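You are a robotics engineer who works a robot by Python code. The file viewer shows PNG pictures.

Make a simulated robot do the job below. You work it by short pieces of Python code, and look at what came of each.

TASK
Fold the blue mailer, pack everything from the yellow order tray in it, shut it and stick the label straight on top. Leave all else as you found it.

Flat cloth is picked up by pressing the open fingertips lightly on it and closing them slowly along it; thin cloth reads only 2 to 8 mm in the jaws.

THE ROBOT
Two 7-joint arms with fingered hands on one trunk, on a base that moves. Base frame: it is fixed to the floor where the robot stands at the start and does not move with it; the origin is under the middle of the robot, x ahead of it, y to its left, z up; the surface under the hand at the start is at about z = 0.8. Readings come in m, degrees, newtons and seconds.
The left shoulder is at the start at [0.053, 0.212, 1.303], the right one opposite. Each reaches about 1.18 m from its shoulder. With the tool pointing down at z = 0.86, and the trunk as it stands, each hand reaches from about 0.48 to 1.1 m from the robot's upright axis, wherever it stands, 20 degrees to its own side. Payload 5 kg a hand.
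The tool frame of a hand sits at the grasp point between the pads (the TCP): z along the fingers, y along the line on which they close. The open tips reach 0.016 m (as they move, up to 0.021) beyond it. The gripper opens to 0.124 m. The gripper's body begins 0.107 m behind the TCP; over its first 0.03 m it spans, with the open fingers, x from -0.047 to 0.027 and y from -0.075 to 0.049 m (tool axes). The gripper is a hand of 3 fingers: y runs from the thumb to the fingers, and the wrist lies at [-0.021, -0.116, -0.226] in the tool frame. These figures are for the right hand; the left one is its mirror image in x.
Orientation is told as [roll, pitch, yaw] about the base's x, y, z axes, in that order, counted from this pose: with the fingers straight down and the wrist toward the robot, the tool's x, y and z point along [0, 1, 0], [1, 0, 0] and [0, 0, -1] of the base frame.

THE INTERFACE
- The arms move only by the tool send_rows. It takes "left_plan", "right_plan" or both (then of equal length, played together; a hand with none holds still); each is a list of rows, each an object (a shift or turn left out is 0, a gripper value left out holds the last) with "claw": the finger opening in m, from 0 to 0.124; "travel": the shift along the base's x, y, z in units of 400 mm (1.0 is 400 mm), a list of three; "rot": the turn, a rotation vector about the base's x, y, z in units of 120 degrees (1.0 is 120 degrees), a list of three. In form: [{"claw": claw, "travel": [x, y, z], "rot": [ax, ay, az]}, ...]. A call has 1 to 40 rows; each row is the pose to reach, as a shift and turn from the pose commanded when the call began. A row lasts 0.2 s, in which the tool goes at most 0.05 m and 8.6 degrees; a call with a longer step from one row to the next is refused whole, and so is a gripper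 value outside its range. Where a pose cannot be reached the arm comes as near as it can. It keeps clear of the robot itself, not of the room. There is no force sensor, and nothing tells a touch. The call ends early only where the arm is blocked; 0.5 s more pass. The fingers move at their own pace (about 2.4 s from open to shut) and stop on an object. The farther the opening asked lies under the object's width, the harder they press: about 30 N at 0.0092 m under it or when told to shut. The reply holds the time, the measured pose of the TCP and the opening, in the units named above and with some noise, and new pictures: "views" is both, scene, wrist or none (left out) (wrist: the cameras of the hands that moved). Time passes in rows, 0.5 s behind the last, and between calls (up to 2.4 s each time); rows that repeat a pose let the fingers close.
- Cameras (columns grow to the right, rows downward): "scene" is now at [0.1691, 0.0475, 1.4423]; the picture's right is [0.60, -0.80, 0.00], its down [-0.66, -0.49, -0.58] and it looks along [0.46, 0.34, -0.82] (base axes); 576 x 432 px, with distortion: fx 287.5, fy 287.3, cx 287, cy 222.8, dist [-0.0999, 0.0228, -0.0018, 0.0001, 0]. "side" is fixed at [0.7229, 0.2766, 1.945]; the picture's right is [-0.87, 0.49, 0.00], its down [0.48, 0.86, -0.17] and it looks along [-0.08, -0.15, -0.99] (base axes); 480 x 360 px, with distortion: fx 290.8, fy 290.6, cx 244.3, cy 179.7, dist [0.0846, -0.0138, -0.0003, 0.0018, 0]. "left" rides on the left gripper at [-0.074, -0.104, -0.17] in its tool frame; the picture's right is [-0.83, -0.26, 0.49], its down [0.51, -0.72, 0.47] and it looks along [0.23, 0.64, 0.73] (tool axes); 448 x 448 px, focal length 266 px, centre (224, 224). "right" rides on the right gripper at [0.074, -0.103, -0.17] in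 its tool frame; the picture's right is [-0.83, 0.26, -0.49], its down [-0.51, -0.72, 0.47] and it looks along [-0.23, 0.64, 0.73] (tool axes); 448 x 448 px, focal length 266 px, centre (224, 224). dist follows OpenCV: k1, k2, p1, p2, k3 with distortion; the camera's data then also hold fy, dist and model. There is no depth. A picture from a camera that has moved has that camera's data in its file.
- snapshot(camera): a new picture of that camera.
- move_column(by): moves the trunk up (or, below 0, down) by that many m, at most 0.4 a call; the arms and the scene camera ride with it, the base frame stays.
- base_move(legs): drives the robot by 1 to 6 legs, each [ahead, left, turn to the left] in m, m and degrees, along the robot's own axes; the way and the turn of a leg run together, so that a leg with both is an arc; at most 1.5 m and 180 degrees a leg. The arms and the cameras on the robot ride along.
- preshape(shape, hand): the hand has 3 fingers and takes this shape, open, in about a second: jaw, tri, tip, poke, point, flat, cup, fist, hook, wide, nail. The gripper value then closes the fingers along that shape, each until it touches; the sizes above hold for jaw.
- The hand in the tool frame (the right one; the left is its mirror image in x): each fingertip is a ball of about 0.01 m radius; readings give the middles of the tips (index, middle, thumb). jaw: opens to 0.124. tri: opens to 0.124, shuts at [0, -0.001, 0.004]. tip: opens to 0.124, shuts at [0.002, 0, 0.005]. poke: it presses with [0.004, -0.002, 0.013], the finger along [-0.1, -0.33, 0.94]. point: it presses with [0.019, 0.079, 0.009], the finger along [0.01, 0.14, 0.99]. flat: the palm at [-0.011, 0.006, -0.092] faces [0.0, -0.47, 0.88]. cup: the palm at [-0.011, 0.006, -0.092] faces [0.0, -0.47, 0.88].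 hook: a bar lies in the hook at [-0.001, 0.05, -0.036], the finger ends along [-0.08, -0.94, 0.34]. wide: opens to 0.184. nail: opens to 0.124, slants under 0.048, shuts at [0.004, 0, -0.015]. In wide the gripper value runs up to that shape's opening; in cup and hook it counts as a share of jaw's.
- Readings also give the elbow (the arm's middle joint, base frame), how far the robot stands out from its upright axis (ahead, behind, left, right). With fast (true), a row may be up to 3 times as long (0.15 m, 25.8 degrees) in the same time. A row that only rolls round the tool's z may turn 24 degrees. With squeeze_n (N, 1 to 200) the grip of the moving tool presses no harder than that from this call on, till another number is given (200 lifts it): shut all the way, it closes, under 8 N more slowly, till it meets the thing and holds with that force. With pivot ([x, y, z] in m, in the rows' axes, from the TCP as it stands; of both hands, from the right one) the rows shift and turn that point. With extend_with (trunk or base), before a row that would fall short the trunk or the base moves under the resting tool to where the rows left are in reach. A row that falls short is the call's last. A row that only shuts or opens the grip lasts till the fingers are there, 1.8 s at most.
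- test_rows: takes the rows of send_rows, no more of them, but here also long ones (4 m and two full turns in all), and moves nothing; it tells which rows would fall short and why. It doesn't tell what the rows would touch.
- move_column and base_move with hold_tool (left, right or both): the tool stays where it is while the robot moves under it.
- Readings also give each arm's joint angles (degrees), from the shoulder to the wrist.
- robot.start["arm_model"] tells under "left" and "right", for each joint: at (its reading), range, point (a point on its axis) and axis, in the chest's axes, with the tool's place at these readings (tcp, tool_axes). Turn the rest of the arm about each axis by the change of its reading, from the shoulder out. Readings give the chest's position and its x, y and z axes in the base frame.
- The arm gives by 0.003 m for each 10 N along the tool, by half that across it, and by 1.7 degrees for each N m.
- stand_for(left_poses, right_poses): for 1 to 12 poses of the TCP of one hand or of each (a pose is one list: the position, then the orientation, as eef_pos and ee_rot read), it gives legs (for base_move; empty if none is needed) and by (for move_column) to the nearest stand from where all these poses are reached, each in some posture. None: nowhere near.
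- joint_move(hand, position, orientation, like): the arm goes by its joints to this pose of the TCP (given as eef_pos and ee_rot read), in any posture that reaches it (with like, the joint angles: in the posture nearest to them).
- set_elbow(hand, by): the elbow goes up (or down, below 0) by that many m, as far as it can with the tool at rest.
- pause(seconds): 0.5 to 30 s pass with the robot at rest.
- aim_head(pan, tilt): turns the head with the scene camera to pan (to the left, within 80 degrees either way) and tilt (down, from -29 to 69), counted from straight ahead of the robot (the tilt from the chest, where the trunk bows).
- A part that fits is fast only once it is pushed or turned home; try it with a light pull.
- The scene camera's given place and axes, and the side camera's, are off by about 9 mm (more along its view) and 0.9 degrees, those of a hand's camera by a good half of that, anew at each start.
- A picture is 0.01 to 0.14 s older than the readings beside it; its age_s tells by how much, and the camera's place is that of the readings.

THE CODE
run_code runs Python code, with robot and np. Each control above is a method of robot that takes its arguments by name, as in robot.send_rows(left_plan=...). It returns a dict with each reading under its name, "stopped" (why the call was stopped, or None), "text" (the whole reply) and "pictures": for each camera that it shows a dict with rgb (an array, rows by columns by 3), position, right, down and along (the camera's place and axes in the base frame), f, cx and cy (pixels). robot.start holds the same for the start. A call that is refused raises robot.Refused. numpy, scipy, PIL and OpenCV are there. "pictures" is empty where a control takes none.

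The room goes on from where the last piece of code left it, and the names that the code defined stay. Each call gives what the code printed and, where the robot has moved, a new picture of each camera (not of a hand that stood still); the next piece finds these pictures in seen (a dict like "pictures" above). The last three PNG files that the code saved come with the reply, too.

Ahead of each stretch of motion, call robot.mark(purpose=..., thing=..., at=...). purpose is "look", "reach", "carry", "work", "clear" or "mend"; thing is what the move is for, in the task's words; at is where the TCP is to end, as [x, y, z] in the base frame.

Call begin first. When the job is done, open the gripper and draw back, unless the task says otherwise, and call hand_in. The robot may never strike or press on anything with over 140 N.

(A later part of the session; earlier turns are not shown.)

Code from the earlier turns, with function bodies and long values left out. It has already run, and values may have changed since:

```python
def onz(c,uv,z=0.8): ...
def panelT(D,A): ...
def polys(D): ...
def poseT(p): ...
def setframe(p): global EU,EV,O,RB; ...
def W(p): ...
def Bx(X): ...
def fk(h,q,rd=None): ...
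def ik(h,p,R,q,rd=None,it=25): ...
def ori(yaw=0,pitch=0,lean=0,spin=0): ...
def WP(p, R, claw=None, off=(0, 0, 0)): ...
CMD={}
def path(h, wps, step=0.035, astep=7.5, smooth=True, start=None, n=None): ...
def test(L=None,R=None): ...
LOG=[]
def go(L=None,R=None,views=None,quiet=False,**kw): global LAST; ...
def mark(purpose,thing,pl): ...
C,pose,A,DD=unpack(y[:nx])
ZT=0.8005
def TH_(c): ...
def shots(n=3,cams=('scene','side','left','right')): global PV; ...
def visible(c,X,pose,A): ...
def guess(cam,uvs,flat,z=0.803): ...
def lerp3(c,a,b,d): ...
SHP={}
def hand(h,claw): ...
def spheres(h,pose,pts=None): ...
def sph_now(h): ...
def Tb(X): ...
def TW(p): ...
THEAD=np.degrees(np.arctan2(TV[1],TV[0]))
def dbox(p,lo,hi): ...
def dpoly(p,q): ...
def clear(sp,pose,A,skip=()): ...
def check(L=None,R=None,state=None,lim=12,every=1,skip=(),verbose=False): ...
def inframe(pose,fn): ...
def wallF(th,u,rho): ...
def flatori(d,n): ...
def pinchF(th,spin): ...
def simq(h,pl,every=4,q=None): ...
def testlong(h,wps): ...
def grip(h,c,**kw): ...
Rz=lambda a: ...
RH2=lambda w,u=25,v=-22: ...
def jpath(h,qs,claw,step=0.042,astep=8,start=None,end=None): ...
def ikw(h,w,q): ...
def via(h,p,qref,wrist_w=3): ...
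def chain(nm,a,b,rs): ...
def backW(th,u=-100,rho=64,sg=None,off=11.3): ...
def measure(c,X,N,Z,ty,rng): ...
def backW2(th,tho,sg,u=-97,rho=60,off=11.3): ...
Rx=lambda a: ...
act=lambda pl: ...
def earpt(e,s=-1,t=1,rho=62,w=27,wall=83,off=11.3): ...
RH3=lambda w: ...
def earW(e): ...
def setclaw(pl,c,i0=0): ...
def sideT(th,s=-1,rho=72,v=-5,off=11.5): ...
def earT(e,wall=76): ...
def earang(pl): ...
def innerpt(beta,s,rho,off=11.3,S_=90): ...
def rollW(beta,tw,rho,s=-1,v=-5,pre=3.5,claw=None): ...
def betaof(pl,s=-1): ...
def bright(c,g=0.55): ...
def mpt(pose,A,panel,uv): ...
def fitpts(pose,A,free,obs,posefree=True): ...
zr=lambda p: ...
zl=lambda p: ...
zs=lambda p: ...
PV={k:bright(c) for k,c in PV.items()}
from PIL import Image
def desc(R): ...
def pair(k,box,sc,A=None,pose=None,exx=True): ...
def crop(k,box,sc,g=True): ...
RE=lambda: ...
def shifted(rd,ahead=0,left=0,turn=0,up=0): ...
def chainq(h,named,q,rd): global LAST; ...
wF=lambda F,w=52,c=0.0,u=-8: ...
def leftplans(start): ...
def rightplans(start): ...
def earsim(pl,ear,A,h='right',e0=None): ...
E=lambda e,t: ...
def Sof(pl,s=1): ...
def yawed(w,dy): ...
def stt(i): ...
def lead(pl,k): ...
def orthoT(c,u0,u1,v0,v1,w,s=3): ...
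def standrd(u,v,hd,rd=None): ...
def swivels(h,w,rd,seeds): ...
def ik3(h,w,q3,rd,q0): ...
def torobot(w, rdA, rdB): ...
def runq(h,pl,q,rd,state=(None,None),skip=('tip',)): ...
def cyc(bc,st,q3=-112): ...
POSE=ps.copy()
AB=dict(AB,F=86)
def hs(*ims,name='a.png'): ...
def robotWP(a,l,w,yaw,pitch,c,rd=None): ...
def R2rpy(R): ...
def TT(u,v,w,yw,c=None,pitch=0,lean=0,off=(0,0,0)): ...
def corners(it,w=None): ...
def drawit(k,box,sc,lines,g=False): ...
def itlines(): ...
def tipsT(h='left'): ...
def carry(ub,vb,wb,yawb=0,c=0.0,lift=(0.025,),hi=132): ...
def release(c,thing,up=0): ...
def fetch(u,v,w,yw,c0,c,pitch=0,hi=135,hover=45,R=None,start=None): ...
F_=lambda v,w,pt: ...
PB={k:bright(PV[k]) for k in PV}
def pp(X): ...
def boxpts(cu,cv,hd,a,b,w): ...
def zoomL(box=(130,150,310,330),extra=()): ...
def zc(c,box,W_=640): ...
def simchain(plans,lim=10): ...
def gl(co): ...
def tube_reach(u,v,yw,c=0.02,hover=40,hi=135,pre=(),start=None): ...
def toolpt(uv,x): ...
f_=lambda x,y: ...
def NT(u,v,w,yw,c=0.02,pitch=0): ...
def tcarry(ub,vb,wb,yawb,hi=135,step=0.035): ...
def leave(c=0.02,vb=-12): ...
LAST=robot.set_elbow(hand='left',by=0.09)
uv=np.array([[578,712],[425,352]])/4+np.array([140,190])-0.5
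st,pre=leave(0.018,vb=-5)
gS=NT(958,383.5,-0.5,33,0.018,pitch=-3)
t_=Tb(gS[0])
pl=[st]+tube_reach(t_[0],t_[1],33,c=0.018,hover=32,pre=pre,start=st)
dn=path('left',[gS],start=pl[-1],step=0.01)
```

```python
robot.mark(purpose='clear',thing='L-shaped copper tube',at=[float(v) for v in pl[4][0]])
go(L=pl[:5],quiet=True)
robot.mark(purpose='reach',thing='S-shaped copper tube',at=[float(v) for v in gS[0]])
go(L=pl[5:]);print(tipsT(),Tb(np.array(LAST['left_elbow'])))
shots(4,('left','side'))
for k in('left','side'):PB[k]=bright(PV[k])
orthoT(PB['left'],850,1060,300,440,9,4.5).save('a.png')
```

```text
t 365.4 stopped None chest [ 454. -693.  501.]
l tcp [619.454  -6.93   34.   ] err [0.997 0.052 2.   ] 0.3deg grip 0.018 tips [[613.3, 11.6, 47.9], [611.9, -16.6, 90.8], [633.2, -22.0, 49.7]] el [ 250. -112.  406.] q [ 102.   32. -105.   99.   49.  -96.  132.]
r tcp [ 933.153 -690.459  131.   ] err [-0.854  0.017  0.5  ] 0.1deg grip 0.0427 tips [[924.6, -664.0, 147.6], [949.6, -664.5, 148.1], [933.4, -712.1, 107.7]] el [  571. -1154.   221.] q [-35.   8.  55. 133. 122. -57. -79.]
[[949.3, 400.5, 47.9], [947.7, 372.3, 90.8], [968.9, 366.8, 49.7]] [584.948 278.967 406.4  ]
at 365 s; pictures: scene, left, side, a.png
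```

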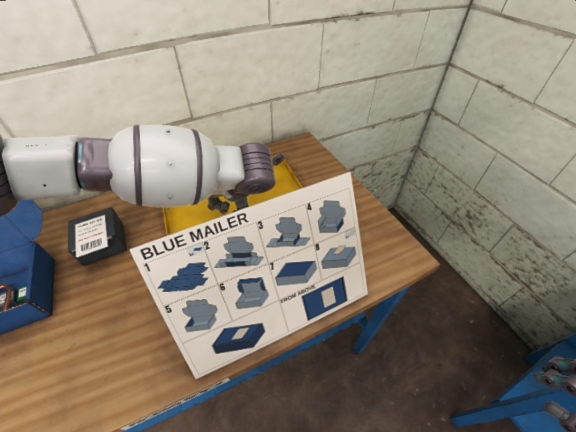

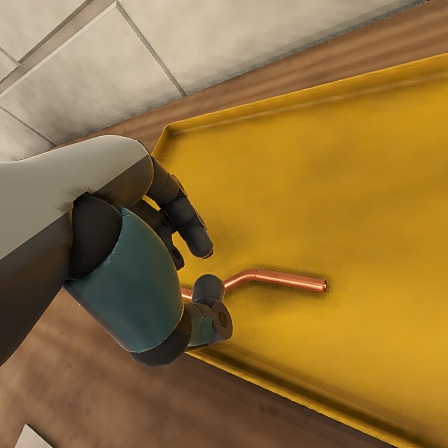

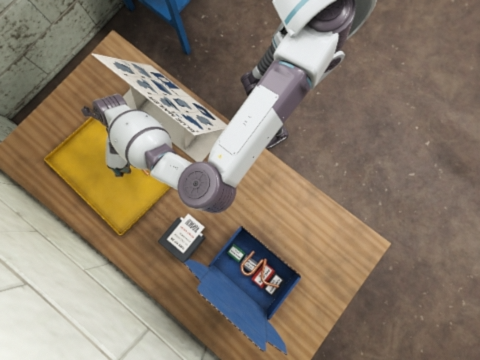

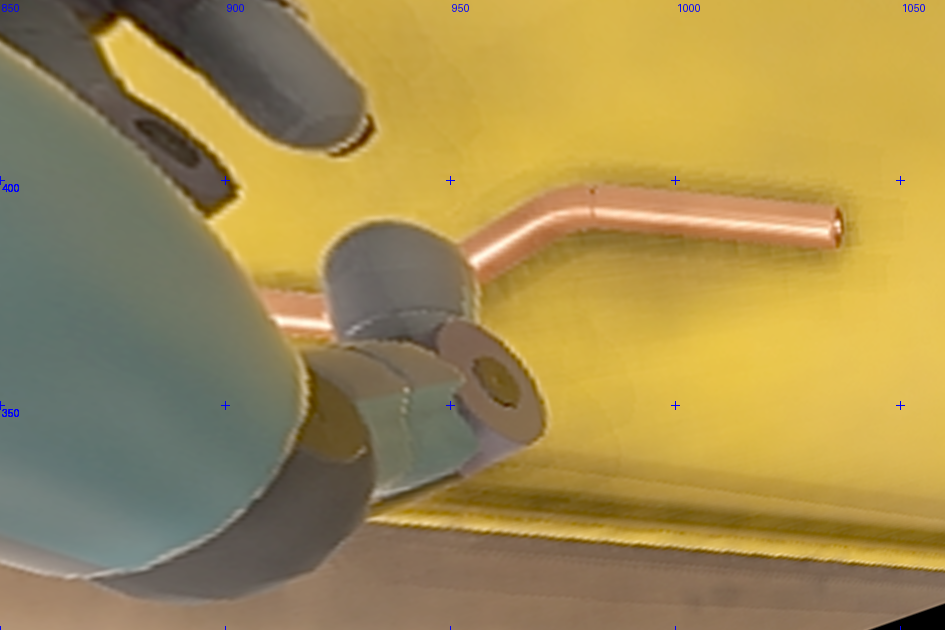

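```python
dn=path('left',[NT(957.5,383.5,14,33,0.018,pitch=-2)+(0.012,),NT(957.5,383.5,-1,33,0.018,pitch=-2)+(0.007,)])
go(L=dn+[dn[-1],(dn[-1][0],dn[-1][1],0.0)],squeeze_n=5);print(tipsT(),LAST['left_fingertips'])
robot.mark(purpose='carry',thing='S-shaped copper tube',at=[float(v) for v in W((0,0,34))])
go(L=path('left',[NT(957.5,383.5,35,33,0.0,pitch=-2)+(0.0075,)]));print(LAST['left_fingertips'])
shots(3,('left','side'))
for k in('left','side'):PB[k]=bright(PV[k])
zoomL((140,190,380,430)).save('a.png')
orthoT(PB['side'],190,480,290,500,32,3.3).save('b.png')
```

```text
t 368.1 stopped None chest [ 455. -692.  501.]
l tcp [619.622  -7.319  -0.4  ] err [ 1.665 -0.335  0.624] 0.2deg grip 0.0024 tips [[618.3, 4.7, 13.8], [611.1, -15.8, 62.7], [628.3, -16.6, 16.3]] el [ 248. -114.  390.] q [  99.   32. -105.   97.   49.  -92.  132.]
r tcp [ 934.172 -689.25   130.9  ] err [0.165 1.226 0.4  ] 0.1deg grip 0.0427 tips [[925.6, -662.8, 147.5], [950.6, -663.3, 148.0], [934.4, -710.9, 107.6]] el [  572. -1155.   222.] q [-35.   8.  55. 133. 122. -57. -79.]
[[954.2, 393.6, 13.8], [946.8, 373.1, 62.7], [964.1, 372.3, 16.3]] [[-0.0055, 0.0103, -0.0145], [0.0118, -0.0044, -0.063], [-0.0022, -0.013, -0.0163]]
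t 369.6 stopped None chest [ 455. -692.  501.]
l tcp [618.711  -6.634  35.3  ] err [0.754 0.35  0.324] 0.2deg grip 0.0019 tips [[617.1, 6.4, 49.0], [610.0, -15.2, 103.6], [627.4, -15.9, 52.0]] el [ 242. -111.  405.] q [ 101.   34. -104.   99.   50.  -95.  131.]
r tcp [ 934.153 -689.027  130.8  ] err [0.146 1.449 0.3  ] 0.1deg grip 0.0427 tips [[925.6, -662.5, 147.4], [950.6, -663.1, 147.9], [934.4, -710.7, 107.5]] el [  572. -1155.   222.] q [-35.   8.  55. 133. 122. -57. -79.]
[[-0.0058, 0.0113, -0.0141], [0.012, -0.0045, -0.0682], [-0.0022, -0.013, -0.0163]]
at 370 s; pictures: scene, left, side, a.png, b.png
```

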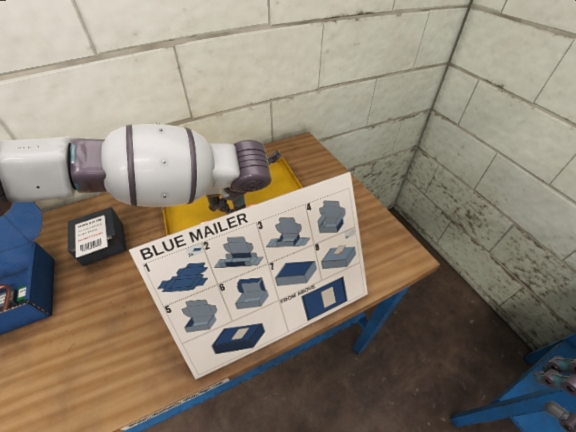

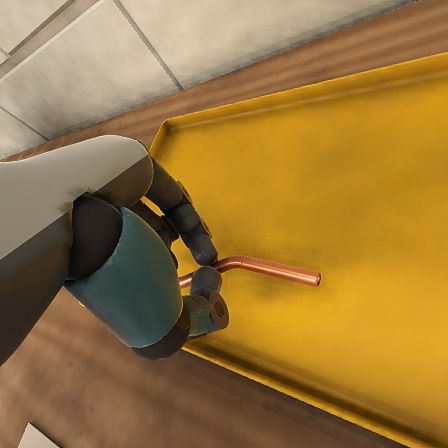

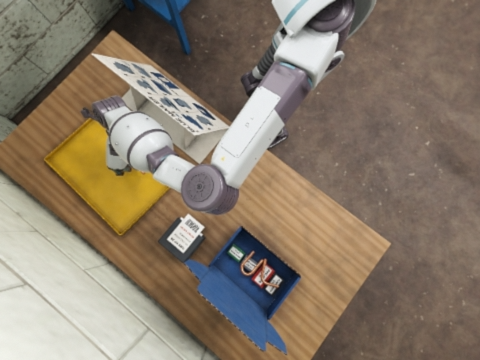

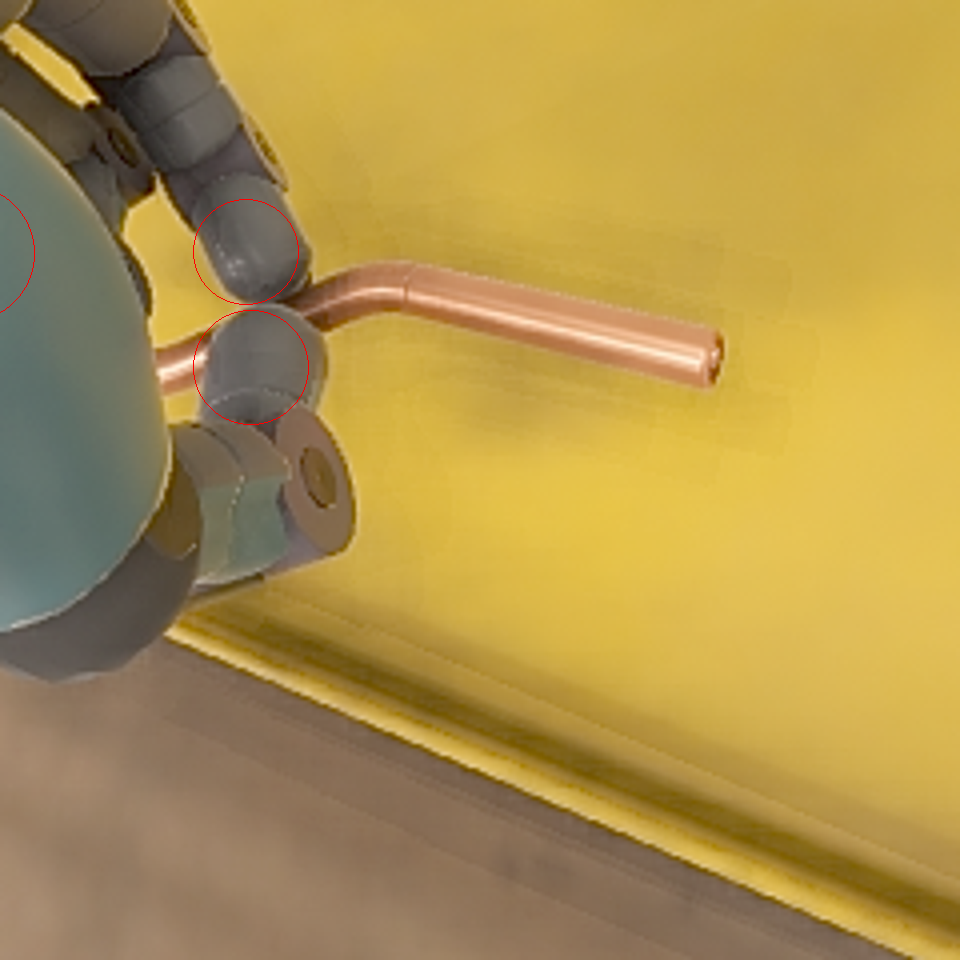

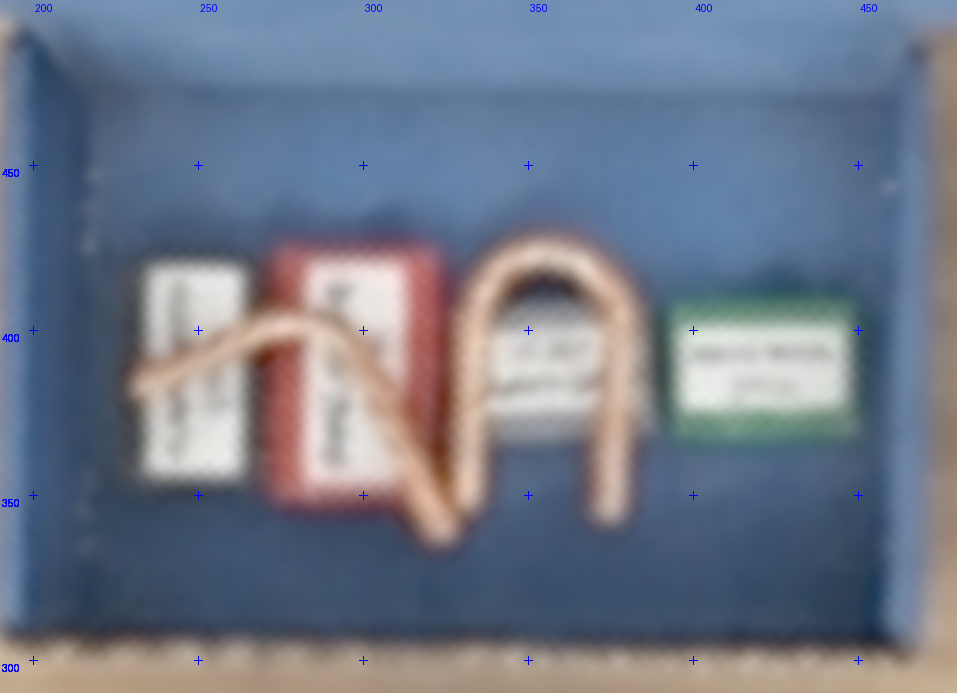

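```python
pl=tcarry(8,0,31.5,32,step=0.04);print(len(pl));simchain([('S',pl)])
mark('carry','S-shaped copper tube',pl)
go(L=pl);print(LAST['left_fingertips'])
shots(4,('left','side'))
for k in('left','side'):PB[k]=bright(PV[k])
zoomL((120,140,420,440)).save('a.png')
orthoT(PB['side'],760,1260,290,640,9,2).save('b.png')
```

```text
22
S 22 err 0.0002 q [ 106   99 -116  112   34  -57   97] el [157. -22. 483.] {'B': (29, 'ixpip'), 'lid': (30, 'ixpip'), 'iR': (35, 'ixtip'), 'dR': (33, 'ixpip')}
t 374.4 stopped None chest [ 456. -692.  499.]
l tcp [ 9.096  0.903 29.8  ] err [ 1.096  0.903 -1.7  ] 0.1deg grip 0.0027 tips [[9.0, 13.3, 43.3], [1.1, -9.3, 99.4], [17.9, -8.9, 46.1]] el [-172. -413.  480.] q [ 103.   99. -113.  112.   34.  -57.   98.]
r tcp [ 934.19  -688.934  130.8  ] err [0.183 1.542 0.3  ] 0.1deg grip 0.0427 tips [[925.6, -662.5, 147.4], [950.6, -662.9, 147.9], [934.4, -710.6, 107.5]] el [  571. -1156.   219.] q [-35.   8.  55. 133. 122. -57. -79.]
[[-0.0065, 0.0106, -0.0135], [0.0123, -0.0044, -0.0696], [-0.0022, -0.013, -0.0163]]
at 374 s; pictures: scene, left, side, a.png, b.png
```

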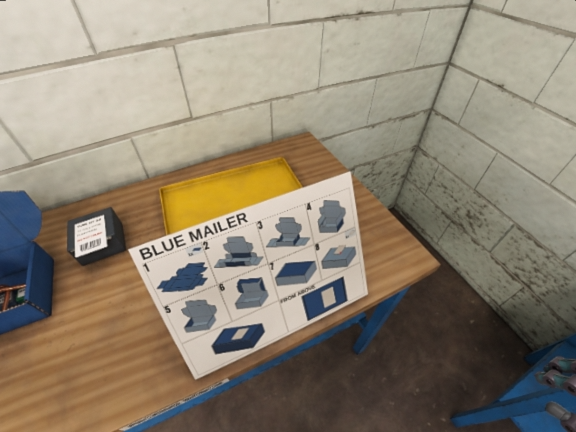

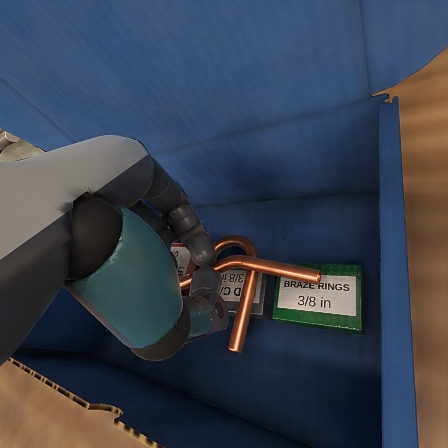

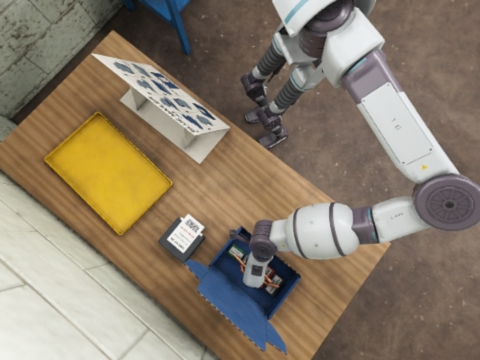

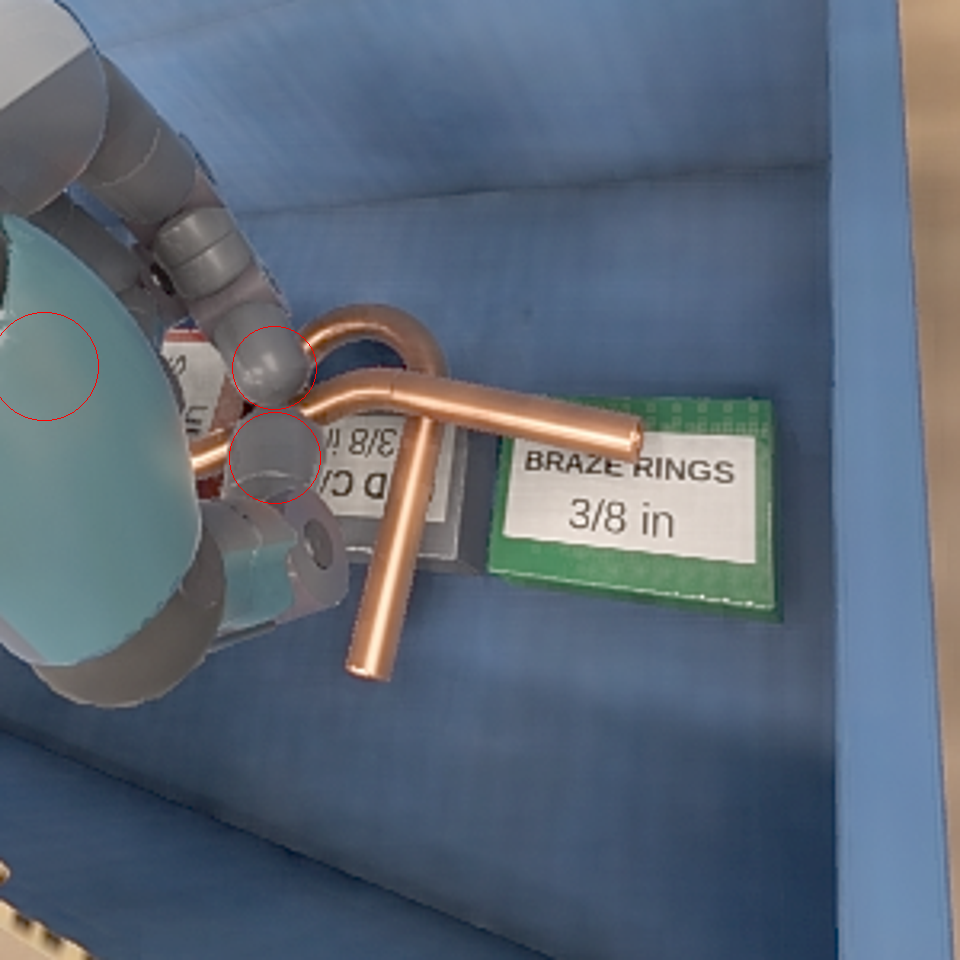

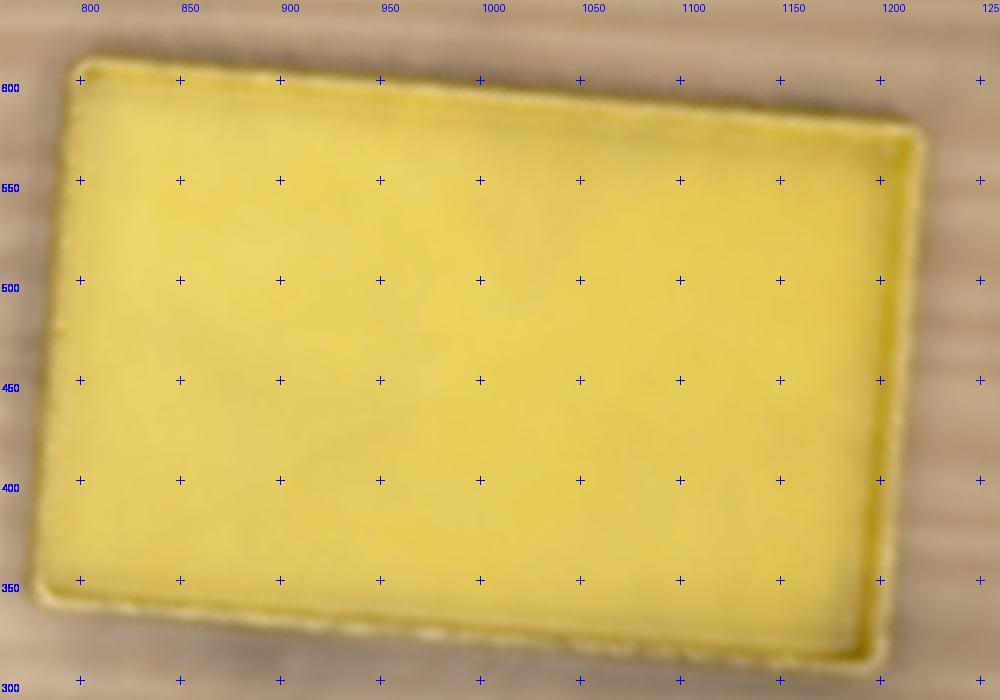

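```python
print(DD);print(AB);print(POSE)
for k,q in polys(DD).items():
    if k in('lid','tuck','dL','dR','F','B','iR','SR','eFR'): print(k,np.round(np.array(q),1).tolist())
print(SHP)
im=Image.fromarray(np.clip(PB['scene']['rgb'],0,255).astype(np.uint8))
shots(6,('scene',));PB['scene']=bright(PV['scene'])
Image.fromarray(zc(PV['scene'],(130,170,380,385),1100)).save('a.png')
```

```text
{'a': np.float64(133.318195685265), 'b': np.float64(86.37658654526015), 'h': np.float64(80.6940130911223), 'aw': np.float64(129.76132159209374), 'ue': np.float64(211.74204196220174), 'hs': np.float64(80.70956188001576), 'rs': np.float64(6.194947705657521), 'hi': np.float64(79.16757985315284), 'bi0': np.float64(83.26081167377917), 'bi1': np.float64(80.22040982168357), 'al': np.float64(122.04945006123224), 'ld': np.float64(169.4495254610566), 'at': np.float64(116.93639748172143), 'ht': np.float64(75.04243125281873), 'df': np.float64(71.31943837567141), 'e0': np.float64(1.629241064579668), 'e1': np.float64(6.196585854941711), 'd0': np.float64(6.192634098024777), 'd1': np.float64(31.92498931631321), 'd2': np.float64(87.99905512187163), 'su': np.float64(126.60670873579869), 'sv0': np.float64(28.99955711094885), 'sv1': np.float64(64.9992902773234)}
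{'F': 86, 'B': 85, 'lid': 1, 'eFL': 90, 'eBL': 90, 'eFR': 90, 'eBR': 90, 'SL': 90, 'SR': 90, 'rL': 90, 'iL': 90, 'rR': 90, 'iR': 90}
[ 0.766  0.414  0.802 21.7  ]
F [[-129.8, -167.1], [129.8, -167.1], [129.8, -86.4], [-129.8, -86.4]]
B [[-129.8, 86.4], [129.8, 86.4], [129.8, 167.1], [-129.8, 167.1]]
lid [[-122.0, 167.1], [122.0, 167.1], [122.0, 336.5], [-122.0, 336.5]]
tuck [[-116.9, 336.5], [116.9, 336.5], [116.9, 391.6], [110.9, 405.6], [96.9, 411.6], [-96.9, 411.6], [-110.9, 405.6], [-116.9, 391.6]]
dL [[-122.0, 169.1], [-142.0, 175.1], [-162.0, 193.1], [-180.0, 217.1], [-193.4, 248.5], [-193.4, 304.6], [-122.0, 330.3]]
eFR [[129.8, -88.9], [211.7, -88.9], [211.7, -150.1], [190.7, -160.9], [129.8, -165.4]]
SR [[133.3, -86.4], [214.0, -86.4], [214.0, 86.4], [133.3, 86.4]]
iR [[220.2, -83.3], [299.4, -80.2], [299.4, 80.2], [220.2, 83.3]]
dR [[122.0, 169.1], [142.0, 175.1], [162.0, 193.1], [180.0, 217.1], [193.4, 248.5], [193.4, 304.6], [122.0, 330.3]]
{'flat': [('ixtip', np.float64(16.6), np.float64(113.2), np.float64(-24.0), 10), ('ixdip', np.float64(15.368), np.float64(94.456), np.float64(-37.64), 12), ('ixmid', np.float64(14.584000000000001), np.float64(82.528), np.float64(-46.32), 10), ('ixpip', np.float64(13.8), np.float64(70.6), np.float64(-55.0), 13), ('ixprox', np.float64(12.4), np.float64(49.3), np.float64(-70.5), 12), ('ixmcp', np.float64(11.0), np.float64(28.0), np.float64(-86.0), 14), ('mdtip', np.float64(-15.1), np.float64(126.0), np.float64(-17.5), 10), ('mddip', np.float64(-15.078), np.float64(106.2), np.float64(-32.13), 12), ('mdmid', np.float64(-15.064), np.float64(93.6), np.float64(-41.44), 10), ('mdpip', np.float64(-15.05), np.float64(81.0), np.float64(-50.75), 13), ('mdprox', np.float64(-15.025), np.float64(58.5), np.float64(-67.375), 12), ('mdmcp',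 np.float64(-15.0), np.float64(36.0), np.float64(-84.0), 14), ('thtip', np.float64(56.6), np.float64(66.5), np.float64(-57.2), 10), ('thip', np.float64(46.88), np.float64(45.599999999999994), np.float64(-67.36), 14), ('thprox', np.float64(39.59), np.float64(29.925000000000004), np.float64(-74.98), 12), ('thmcp', np.float64(32.3), np.float64(14.25), np.float64(-82.6), 15), ('thmid', np.float64(20.15), np.float64(-11.875), np.float64(-95.3), 20), ('thbase', np.float64(8.0), np.float64(-38.0), np.float64(-108.0), 20)]}
at 374 s; pictures: a.png
```

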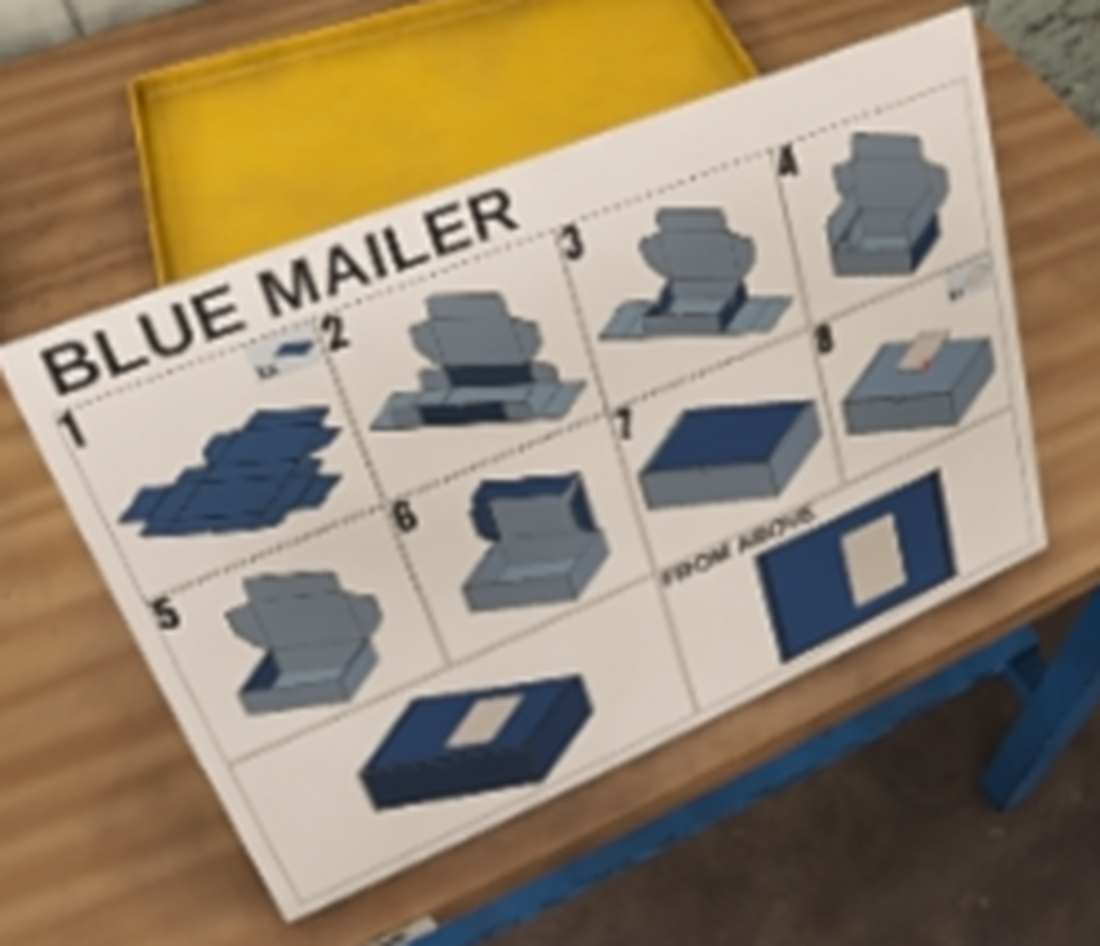

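```python
import itertools
prev=None
for r in LOG:
    x=r['robot x, y, heading']
    if prev is None or np.abs(np.array(x)-prev).max()>0.3 or np.linalg.norm(np.array(x)[:2]-prev[:2])>0.02: print(r['t'],x,Tb(np.r_[x[:2],ZT]).round(),x[2]-THEAD,r['stands out'],r['head pan, tilt'])
    prev=np.array(x)
# right hand riding along
for u,v,hd_ in [(769,-334,-26.5),(769,-334,-13),(769,-334,0),(650,-314,0),(550,-297,0),(450,-280,0),(335,-260,0)]:
    rd=standrd(u,v,hd_);w_=torobot(CMD['right'],LAST,rd);pts=fk('right',np.array(LAST['right_joint angles']),rd)[2]
    cl=clear(spheres('right',w_,pts),POSE,AB);print(u,v,hd_,Tb(w_[0]).round(),{k:(round(x[0]),x[1]) for k,x in cl.items() if x[0]<120})
```

```text
12.1 [-0.086, 0.2146, 31.1] [ 201. -473.    0.] 9.083045211780039 [0.698, 0.26, 0.645, 0.635] [0.0, 50.1]
245.5 [0.2557, -0.259, -4.5] [ 769. -334.    0.] -26.516954788219962 [0.617, 0.415, 0.758, 0.614] [0.0, 50.1]
769 -334 -26.5 [1266. -304.  130.] {}
769 -334 -13 [1245. -189.  130.] {}
769 -334 0 [1200.  -85.  130.] {}
650 -314 0 [1081.  -65.  130.] {'card': (107, 'mdtip')}
550 -297 0 [981. -48. 130.] {'table': (117, 'thtip'), 'card': (94, 'mdtip')}
450 -280 0 [881. -31. 130.] {'table': (109, 'thtip'), 'card': (80, 'mdtip')}
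335 -260 0 [766. -11. 130.] {'table': (102, 'thtip'), 'card': (64, 'mdtip')}
at 374 s; pictures: none, as the robot has not moved
```

```python
def AA(th,al=0,at=0,B=None):
    A=dict(AB);B=AB['B'] if B is None else B;A.update(B=B,lid=180-B-th,dL=al,dR=al,tuck=at);return A
Y0=DD['b']+DD['h'];Y1=Y0+DD['ld']
def ppt(A,panel,x,y,out=0):
    return Bx((poseT(POSE)@panelT(DD,A)[panel]@np.array([x,y,-out,1]))[:3]) if False else Bx(mpt(POSE,A,panel,(x,y)))+out*pn(A,panel)
def pn(A,panel):
    return -(RB.T@(poseT(POSE)@panelT(DD,A)[panel])[:3,2])/np.linalg.norm((poseT(POSE)@panelT(DD,A)[panel])[:3,2])
print(ppt(AA(94),'lid',0,Y0),ppt(AA(94),'tuck',0,Y1+75),ppt(AA(94),'dR',193,Y0+100,10),ppt(AA(45,90),'dR',184,Y0+90,11),ppt(AA(26,90,101),'tuck',0,Y1+75))
IX=lambda c,h:(9 if h=='right' else -9,c*500+9.5,4.3)
# tuck pre-fold (pinch)
def tuckW(at,pt,c,u=-45,lev=55,th=94,h='left'): return WP(ppt(AA(th,0,at),'tuck',u,Y1+lev),ori(pitch=pt),c,(0,0,4))
# dust flap push
CF=0.09
def flapW(h,th,al,d0=64,s=92,out=11.3,lean=25,pt=None,c=CF):
    sg=1 if h=='right' else -1;d=d0-10*np.radians(al)
    p=ppt(AA(th,al),'dR' if sg>0 else 'dL',sg*(DD['al']+d),Y0+s,out)
    pt=max(0,(90-th)*0.5) if pt is None else pt
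    return WP(p,ori(pitch=pt,lean=sg*lean),c,IX(c,h))
FLAP=[(94,0),(80,9),(70,20),(67,32),(71,48),(77,65),(78,82),(74,94),(65,97),(55,97),(46,97)]
for th,al in FLAP:
    w_=flapW('right',th,al);cl=clear(spheres('right',w_),POSE,AA(th,al))
    print(th,al,Bx(w_[0]+w_[1]@np.array(IX(CF,'right'))/1000).round(),{k:(round(x[0]),x[1]) for k,x in cl.items() if x[0]<15},{k:(round(x[0]),x[1]) for k,x in clear(spheres('right',w_),POSE,AA(th,al),skip=('ixtip',)).items() if x[0]<10})
```

```text
[-0.    93.41  81.887] [  0.    110.461 325.741] [193.    110.361 180.946] [133.049 -14.036 101.721] [  0.    -78.302  83.724]
94 0 [186. 111. 173.] {'dR': (1, 'ixtip')} {'dR': (4, 'ixdip')}
80 9 [185.  79. 173.] {'dR': (0, 'ixtip')} {'dR': (8, 'ixdip')}
70 20 [183.  52. 165.] {'dR': (0, 'ixtip')} {'dR': (8, 'mdtip')}
67 32 [178.  38. 158.] {'dR': (0, 'ixtip')} {}
71 48 [168.  32. 158.] {'dR': (0, 'ixtip')} {}
77 65 [155.  31. 162.] {'dR': (0, 'ixtip')} {'dR': (9, 'ixdip')}
78 82 [140.  28. 162.] {'dR': (0, 'ixtip')} {'dR': (7, 'ixdip')}
74 94 [130.  22. 157.] {'dR': (0, 'ixtip')} {'dR': (5, 'ixdip')}
65 97 [128.  11. 145.] {'dR': (0, 'ixtip')} {'dR': (5, 'ixdip')}
55 97 [128.   1. 130.] {'F': (8, 'thtip'), 'eFR': (11, 'thtip'), 'SR': (14, 'thtip'), 'iR': (15, 'thtip'), 'dR': (0, 'ixtip')} {'F': (8, 'thtip'), 'dR': (5, 'ixdip')}
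46 97 [128.  -5. 115.] {'F': (5, 'thtip'), 'eFR': (8, 'thtip'), 'SR': (14, 'thtip'), 'iR': (15, 'thtip'), 'dR': (0, 'ixtip')} {'F': (5, 'thtip'), 'eFR': (8, 'thtip'), 'dR': (5, 'ixdip')}
at 374 s; pictures: none, as the robot has not moved
```

```python
def flapW(h,th,al,d0=64,s=92,out=11.3,lean=25,pt=0,c=CF,dv=(0,0,0)):
    sg=1 if h=='right' else -1;d=d0-10*np.radians(al)
    p=ppt(AA(th,al),'dR' if sg>0 else 'dL',sg*(DD['al']+d),Y0+s,out)+np.array(dv)*[sg,1,1]
    return WP(p,ori(pitch=pt,lean=sg*lean),c,IX(c,h))
def clampW(th,at,sf,nf=12.3,u=0,lev=None,out=12.3):
    A=AA(th,90,at);lev=57-(at-40)*11/61 if lev is None else lev
    T=ppt(A,'tuck',u,Y1+lev,out);Fc=ppt(A,'lid',u,Y0+sf,nf);d=Fc-T
    c=(np.sqrt(d@d-2.3**2)-20.5)/1000;pt=np.degrees(np.arctan2(d[2],d[1])+np.arctan2(2.3,c*1000+20.5))
    return WP(T,ori(pitch=pt),c,TH_(c)),pt
def lidW(th,sf,pt,c,nf=12.3,u=0): return WP(ppt(AA(th,90,90),'lid',u-3.5*-1*0,Y0+sf,nf),ori(pitch=pt),c,(0,c*500+10,4.8))
def rep(h,w_,A,lim=12,skip=()): return {k:(round(x[0]),x[1]) for k,x in clear(spheres(h,w_),POSE,A,skip=skip).items() if x[0]<lim}
for th,al in FLAP[::2]: print(th,al,rep('right',flapW('right',th,al),AA(th,al,40),skip=('ixtip',)))
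CL=[(46,40,128,30),(45,70,108,14),(40,88,106,12.3),(36,101,105,12.3),(26,101,105,12.3),(19,101,105,12.3)]
for th,at,sf,nf in CL:
    w_,pt=clampW(th,at,sf,nf);print(th,at,'pitch %.1f c %.3f'%(pt,w_[2]),Bx(w_[0]).round(),rep('right',w_,AA(th,90,at)),rep('right',w_,AA(th,90,at),skip=('tip',)),'tuck tip',ppt(AA(th,90,at),'tuck',0,Y1+75).round())
for th,pt in[(17,22),(10,22),(0,22)]:
    w_=lidW(th,105,pt,0.105);print(th,rep('right',w_,AA(th,90,88),lim=20))
for at,pt in[(0,10),(30,30),(60,55),(85,72),(102,80)]:
    w_=tuckW(at,pt,0.003);print(at,Bx(w_[0]).round(),rep('left',w_,AA(94,0,at),skip=('tip',)))
```

```text
94 0 {'dR': (4, 'ixdip')}
70 20 {'dR': (8, 'mdtip')}
71 48 {'dR': (12, 'ixdip')}
78 82 {'dR': (7, 'ixdip')}
65 97 {'dR': (4, 'ixdip')}
46 97 {'dR': (4, 'ixdip')}
46 40 pitch -13.2 c 0.089 [ -0. -26. 212.] {'tuck': (1, 'thtip')} {} tuck tip [ -0. -99. 212.]
45 70 pitch -11.0 c 0.087 [  0. -25. 183.] {'lid': (3, 'ixtip'), 'tuck': (1, 'thtip')} {} tuck tip [  0. -94. 170.]
40 88 pitch -0.8 c 0.078 [  0. -29. 165.] {'lid': (1, 'ixtip'), 'tuck': (1, 'thtip')} {} tuck tip [  0. -87. 135.]
36 101 pitch 6.9 c 0.070 [ -0. -29. 153.] {'lid': (1, 'ixtip'), 'tuck': (1, 'thtip')} {} tuck tip [ -0. -75. 114.]
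26 101 pitch 16.9 c 0.070 [  0. -40. 131.] {'lid': (1, 'ixtip'), 'tuck': (1, 'thtip')} {} tuck tip [  0. -78.  84.]
19 101 pitch 23.9 c 0.070 [  0. -45. 114.] {'F': (2, 'thtip'), 'lid': (1, 'ixtip'), 'tuck': (1, 'thtip')} {} tuck tip [ -0. -77.  63.]
17 {'F': (17, 'thtip'), 'lid': (1, 'ixtip')}
10 {'lid': (1, 'ixtip')}
0 {'lid': (1, 'ixtip')}
0 [-45. 108. 310.] {'tuck': (10, 'ixdip')}
30 [-45.  79. 304.] {'tuck': (10, 'thip')}
60 [-45.  56. 284.] {'tuck': (8, 'thip')}
85 [-45.  47. 261.] {'tuck': (5, 'thip')}
102 [-45.  47. 244.] {'tuck': (2, 'thip')}
at 374 s; pictures: none, as the robot has not moved
```

```python
def P_(h,wps,start,**kw): return path(h,wps,start=start,**kw)
p,R_l,_=CMD['left'];b=Bx(p);st=(p,R_l,0.02)
HOV=WP((-45,25,365),ori(pitch=10),0.02)
Lup=[st]+P_('left',[WP(b+(0,0,22),R_l,0.02)+(0.015,),WP((5,-8,105),R_l,0.02),WP((-25,-15,240),ori(yaw=15,pitch=6),0.02),HOV],st,step=0.045)
Lto=P_('left',[WP((-45,100,352),ori(pitch=10),0.05),tuckW(0,10,0.05)],HOV)
Lfold=P_('left',[tuckW(a,p_,0.) for a,p_ in[(30,30),(60,55),(85,72),(102,80)]],Lto[-1],step=0.012)
Lflap0=P_('left',[WP((-50,-30,262),ori(pitch=68),0.05),WP((-150,-10,285),ori(pitch=30,lean=-12),CF),flapW('left',94,0,dv=(8,12,85)),flapW('left',94,0,dv=(0,8,0))],Lfold[-1],step=0.04)
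Lflap=P_('left',[flapW('left',*x) for x in FLAP],Lflap0[-1],step=0.012)
Rflap=P_('right',[flapW('right',*x) for x in FLAP],flapW('right',94,0,dv=(0,8,0)),step=0.012)
Rto=P_('right',[flapW('right',46,97,dv=(18,0,25)),WP((140,-35,235),ori(lean=15,pitch=-5),CF),WP((20,-28,245),ori(pitch=-13),CF),clampW(*CL[0])[0]],Rflap[-1])
Rcl=P_('right',[clampW(*x)[0] for x in CL[1:]]+[lidW(10,105,22,0.105),lidW(0,105,22,0.105)],Rto[-1],step=0.012)
Rlab=P_('right',[WP((60,-70,150),ori(pitch=35),0.06),TT(602,330,100,0,0.04,pitch=58),TT(602,398,78,0,0.04,pitch=58)],Rcl[-1])
for su,sv in[(335,-260),(335,-300),(335,-340)]:
    print('--- stand',su,sv)
    q=np.array(LAST['left_joint angles']);q,m=runq('left',Lup,q,LAST);print('up',m,q.round())
    for f in np.linspace(0.1,1,10): q=ik('left',HOV[0],HOV[1],q,rd=standrd(769,-334,-26.5*(1-f)))[0]
    for f in np.linspace(0.1,1,10): q=ik('left',HOV[0],HOV[1],q,rd=standrd(769+(su-769)*f,-334+(sv+334)*f,0))[0]
    rd=standrd(su,sv,0);print('held',q.round())
    for nm,pl_ in[('to',Lto),('fold',Lfold),('flap0',Lflap0),('flap',Lflap)]:
        q,m=runq('left',pl_,q,rd);print('L',nm,m,q.round())
    w0=torobot(CMD['right'],LAST,rd);q=np.array(LAST['right_joint angles'])
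    R0p=P_('right',[TT(690,60,230,5,CF,pitch=32,lean=5),TT(600,300,285,0,CF,pitch=12,lean=18),flapW('right',94,0,dv=(8,12,85)),flapW('right',94,0,dv=(0,8,0))],w0,step=0.045)
    for nm,pl_ in[('in',R0p),('flap',Rflap),('to',Rto),('cl',Rcl),('lab',Rlab)]:
        q,m=runq('right',pl_,q,rd);print('R',nm,m,q.round())
```

```text
--- stand 335 -260
up margin 22(j4) |q6|min 54 el_w 484..506 {}  [109. 116. -79. 112.  74. -55.  28.]
held [113.  41. -80. 124.  49. -91.  79.]
L to margin 24(j4) |q6|min 81 el_w 470..498 {}  [109.  38. -83. 112.  44. -82.  75.]
L fold margin 14(j4) |q6|min 81 el_w 321..466 {}  [  88.   38. -107.  118.  -60.  -96.  107.]
L flap0 margin 1(j4) |q6|min 40 el_w 320..479 {}  [103.  63. -95. 113.  59. -40.  70.]
L flap margin 15(j4) |q6|min 40 el_w 414..450 {}  [ 94.  65. -95. 129.  35. -46.  91.]
R in margin 0(j1) |q6|min 5 el_w 189..460 {'card': (-61, 'fore0.5')} ERR 0.100 [ 50.  43. -23. 113.  50. -73.  45.]
R flap margin 14(j4) |q6|min 71 el_w 154..188 {'card': (-56, 'fore0.5')}  [ 36.  44. -24. 129.  38. -72.  55.]
R to margin 0(j6) |q6|min 73 el_w 170..254 {'card': (-54, 'fore1.0')}  [  75.   24.  -51.  117.   41. -113.   63.]
R cl margin 3(j6) |q6|min 91 el_w 167..235 {'card': (-52, 'fore1.0')}  [ 60.  34. -74. 129. -12. -92.  76.]
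R lab margin 5(j4) |q6|min 64 el_w 174..310 {'card': (-29, 'fore0.4'), 'disp': (14, 'thtip')}  [ 51.  63. -75. 119. -60. -65. 116.]
--- stand 335 -300
up margin 22(j4) |q6|min 54 el_w 484..506 {}  [109. 116. -79. 112.  74. -55.  28.]
held [112.  39. -80. 118.  49. -88.  76.]
L to margin 29(j6) |q6|min 78 el_w 470..497 {}  [109.  36. -83. 106.  44. -79.  71.]
L fold margin 19(j4) |q6|min 78 el_w 315..465 {}  [  87.   38. -103.  113.  -59.  -91.  109.]
L flap0 margin 6(j4) |q6|min 39 el_w 316..475 {}  [103.  60. -93. 106.  63. -40.  65.]
L flap margin 20(j4) |q6|min 40 el_w 409..445 {}  [ 94.  63. -93. 123.  39. -45.  87.]
R in margin 0(j1) |q6|min 2 el_w 234..843 {} ERR 0.109 [-31. 147.  16. 107. 164.   9.  -1.]
R flap margin 0(j2) |q6|min 10 el_w 686..728 {} ERR 0.019 [-34. 147.  15. 124. 164.  29.  -3.]
R to margin 0(j2) |q6|min 0 el_w 715..776 {} ERR 0.191 [-29. 147.  23. 116. 164.   2.  -5.]
R cl margin 0(j1) |q6|min 4 el_w 477..712 {} ERR 0.190 [-66. 147.  40. 128. 164.  79. -46.]
R lab margin 0(j1) |q6|min 84 el_w 469..478 {'card': (-30, 'fore0.5'), 'disp': (14, 'thtip')} ERR 0.088 [-66. 137.  27. 115. 141.  94. -36.]
--- stand 335 -340
up margin 22(j4) |q6|min 54 el_w 484..506 {}  [109. 116. -79. 112.  74. -55.  28.]
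held [112.  38. -81. 112.  49. -85.  73.]
L to margin 32(j6) |q6|min 75 el_w 470..496 {}  [109.  34. -83.  99.  45. -76.  68.]
L fold margin 25(j4) |q6|min 75 el_w 310..465 {}  [  86.   37. -100.  108.  -58.  -86.  110.]
L flap0 margin 12(j4) |q6|min 39 el_w 311..470 {}  [102.  56. -92. 100.  67. -40.  60.]
L flap margin 26(j4) |q6|min 39 el_w 405..440 {}  [ 94.  60. -92. 118.  44. -43.  83.]
R in margin 0(j4) |q6|min 21 el_w 131..301 {'card': (-36, 'fore0.5')} ERR 0.068 [ 55.  30. -16. 101.  45. -79.  33.]
R flap margin 25(j4) |q6|min 78 el_w 101..152 {'card': (-34, 'fore0.5')}  [ 40.  30. -17. 119.  37. -78.  41.]
R to margin 0(j6) |q6|min 80 el_w 112..225 {'card': (14, 'fore1.0')}  [  72.   16.  -42.  104.   31. -112.   48.]
R cl margin 4(j6) |q6|min 83 el_w 122..206 {'card': (24, 'fore1.0')}  [ 52.  28. -58. 120. -11. -83.  63.]
R lab margin 13(j4) |q6|min 47 el_w 127..228 {'card': (-9, 'fore0.4'), 'disp': (14, 'thtip')}  [ 37.  52. -47. 110. -60. -47. 107.]
at 374 s; pictures: none, as the robot has not moved
```

```python
qR=np.array(LAST['right_joint angles'])
def jlin(h,qa,qb,rd,c=0.042,n=25,state=None):
    out={};Pp=[]
    for f in np.linspace(0,1,n):
        q=qa+(qb-qa)*f;P__,R__,pts,_=fk(h,q,rd);Pp.append(P__)
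        for k,v in clear(spheres(h,(P__,R__,c),pts),*(state or (POSE,AB))).items():
            if v[0]<out.get(k,(999,))[0]: out[k]=(round(v[0]),v[1],round(f,2))
    Pp=np.array(Pp);e=Pp[-1]-Pp[0];e/=np.linalg.norm(e);dev=np.linalg.norm(np.cross(Pp-Pp[0],e),axis=1).max()
    return {k:v for k,v in out.items() if v[0]<90},round(dev,3),round(min(Pp[0,2],Pp[-1,2])-Pp[:,2].min(),3),Tb(Pp[::6]).round().astype(int).tolist()
for su,sv,hd_ in[(335,-340,0),(280,-350,0),(240,-360,0),(260,-360,-6)]:
    rd=standrd(su,sv,hd_);print('--',su,sv,hd_)
    for tg in[WP((215,-40,285),ori(pitch=10,lean=18),CF),flapW('right',94,0,dv=(10,10,120))]:
        for q3 in(-65,-90):
            qb,e,pts=ik3('right',tg,q3,rd,np.array([100,55,-90,105,55,-45,65.]))
            print(Bx(tg[0]).round(),qb.round().astype(int),'%.3f'%e,'el',Tb(pts[3]).round(),*jlin('right',qR,qb,rd))
```

```text
-- 335 -340 0
[215. -40. 285.] [ 88  67 -65 125  50 -61  71] 0.000 el [976. -77. 417.] {'card': (36, 'wrist', np.float64(0.42))} 0.192 0.004 [[767, -91, 131], [570, 102, 163], [430, 187, 223], [420, 256, 242], [551, 351, 285]]
[215. -40. 285.] [110  69 -90 125  50 -54  78] 0.000 el [981. -76. 482.] {'card': (42, 'wrist', np.float64(0.33))} 0.256 0.003 [[767, -91, 131], [523, 124, 188], [359, 183, 255], [372, 248, 249], [551, 351, 285]]
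[206.  67. 293.] [ 93  56 -65 102  70 -59  54] 0.000 el [927.  -0. 410.] {'table': (87, 'thtip', np.float64(0.12)), 'card': (-21, 'wrist', np.float64(0.42)), 'lid': (34, 'mddip', np.float64(0.92)), 'tuck': (24, 'ixpip', np.float64(0.92)), 'dR': (32, 'mddip', np.float64(0.92))} 0.201 0.011 [[767, -91, 131], [588, 121, 144], [435, 241, 210], [403, 335, 240], [542, 458, 293]]
[206.  67. 293.] [112  58 -90 102  76 -48  58] 0.000 el [937.  -1. 490.] {'table': (83, 'fore0.5', np.float64(0.38)), 'card': (-3, 'wrist', np.float64(0.33)), 'lid': (27, 'mddip', np.float64(0.92)), 'tuck': (18, 'ixpip', np.float64(0.92)), 'dR': (29, 'mddip', np.float64(0.92))} 0.278 0.007 [[767, -91, 131], [540, 144, 172], [354, 237, 250], [340, 321, 250], [542, 458, 293]]
-- 280 -350 0
[215. -40. 285.] [ 88  72 -65 122  55 -55  65] 0.000 el [ 938. -121.  431.] {'card': (62, 'wrist', np.float64(0.38))} 0.215 0.004 [[712, -101, 131], [522, 99, 164], [391, 190, 221], [396, 264, 240], [551, 351, 285]]
[215. -40. 285.] [110  73 -90 122  55 -49  70] 0.000 el [ 941. -120.  484.] {'card': (70, 'wrist', np.float64(0.29))} 0.279 0.003 [[712, -101, 131], [476, 120, 188], [320, 187, 250], [350, 258, 246], [551, 351, 285]]
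[206.  67. 293.] [ 93  59 -65  98  75 -57  47] 0.000 el [888. -30. 418.] {'table': (86, 'thtip', np.float64(0.12)), 'card': (6, 'fore0.5', np.float64(0.75)), 'lid': (26, 'mddip', np.float64(0.92)), 'tuck': (16, 'ixpip', np.float64(0.92)), 'dR': (27, 'mddip', np.float64(0.92))} 0.222 0.011 [[712, -101, 131], [539, 114, 143], [395, 240, 204], [380, 341, 234], [542, 458, 293]]
[206.  67. 293.] [112  61 -90  98  82 -47  49] 0.000 el [896. -31. 490.] {'table': (86, 'fore0.5', np.float64(0.38)), 'card': (29, 'fore0.5', np.float64(0.71)), 'lid': (21, 'mddip', np.float64(0.92)), 'tuck': (10, 'mdpip', np.float64(0.92)), 'dR': (24, 'mddip', np.float64(0.92))} 0.299 0.007 [[712, -101, 131], [491, 137, 169], [313, 237, 241], [318, 329, 242], [542, 458, 293]]
-- 240 -360 0
[215. -40. 285.] [ 88  74 -65 119  59 -51  60] 0.000 el [ 906. -150.  439.] {'card': (85, 'wrist', np.float64(0.33))} 0.232 0.004 [[672, -111, 131], [489, 94, 163], [362, 190, 218], [378, 269, 237], [551, 351, 285]]
[215. -40. 285.] [110  76 -90 119  59 -46  64] 0.000 el [ 908. -149.  485.] {} 0.298 0.003 [[672, -111, 131], [441, 114, 186], [291, 188, 246], [334, 266, 243], [551, 351, 285]]
[206.  67. 293.] [ 94  61 -65  95  79 -56  41] 0.000 el [855. -49. 422.] {'table': (85, 'thtip', np.float64(0.12)), 'card': (24, 'fore0.5', np.float64(0.75)), 'lid': (20, 'mddip', np.float64(0.92)), 'tuck': (11, 'ixpip', np.float64(0.92)), 'dR': (22, 'mddip', np.float64(0.92))} 0.237 0.012 [[672, -111, 131], [505, 107, 139], [366, 239, 197], [362, 344, 228], [542, 458, 293]]
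[206.  67. 293.] [112  63 -90  95  87 -46  42] 0.000 el [862. -51. 490.] {'table': (87, 'fore0.5', np.float64(0.38)), 'card': (51, 'fore0.5', np.float64(0.71)), 'lid': (17, 'mddip', np.float64(0.92)), 'tuck': (4, 'mdpip', np.float64(0.92)), 'dR': (21, 'mddip', np.float64(0.92))} 0.316 0.007 [[672, -111, 131], [456, 130, 166], [284, 236, 233], [301, 335, 236], [542, 458, 293]]
-- 260 -360 -6
[215. -40. 285.] [ 89  63 -65 116  57 -55  59] 0.000 el [ 913. -140.  411.] {'card': (73, 'wrist', np.float64(0.42))} 0.193 0.006 [[716, -158, 131], [551, 65, 156], [417, 181, 218], [406, 263, 241], [551, 351, 285]]
[215. -40. 285.] [110  65 -90 116  58 -47  66] 0.000 el [ 920. -139.  482.] {'card': (85, 'wrist', np.float64(0.33))} 0.263 0.005 [[716, -158, 131], [506, 93, 181], [341, 186, 252], [352, 259, 249], [551, 351, 285]]
[206.  67. 293.] [ 95  50 -65  92  77 -58  42] 0.000 el [858. -45. 407.] {'table': (82, 'thtip', np.float64(0.17)), 'card': (13, 'wrist', np.float64(0.42)), 'lid': (27, 'mddip', np.float64(0.92)), 'tuck': (18, 'ixpip', np.float64(0.92)), 'dR': (26, 'mddip', np.float64(0.92))} 0.201 0.017 [[716, -158, 131], [568, 78, 130], [423, 232, 194], [391, 341, 230], [542, 458, 293]]
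[206.  67. 293.] [112  53 -90  92  86 -46  44] 0.000 el [869. -47. 490.] {'table': (87, 'fore0.5', np.float64(0.42)), 'card': (35, 'fore0.5', np.float64(0.75)), 'lid': (20, 'mddip', np.float64(0.92)), 'tuck': (10, 'mdpip', np.float64(0.92)), 'dR': (23, 'mddip', np.float64(0.92))} 0.283 0.011 [[716, -158, 131], [523, 107, 159], [338, 236, 238], [320, 330, 241], [542, 458, 293]]
at 374 s; pictures: none, as the robot has not moved
```

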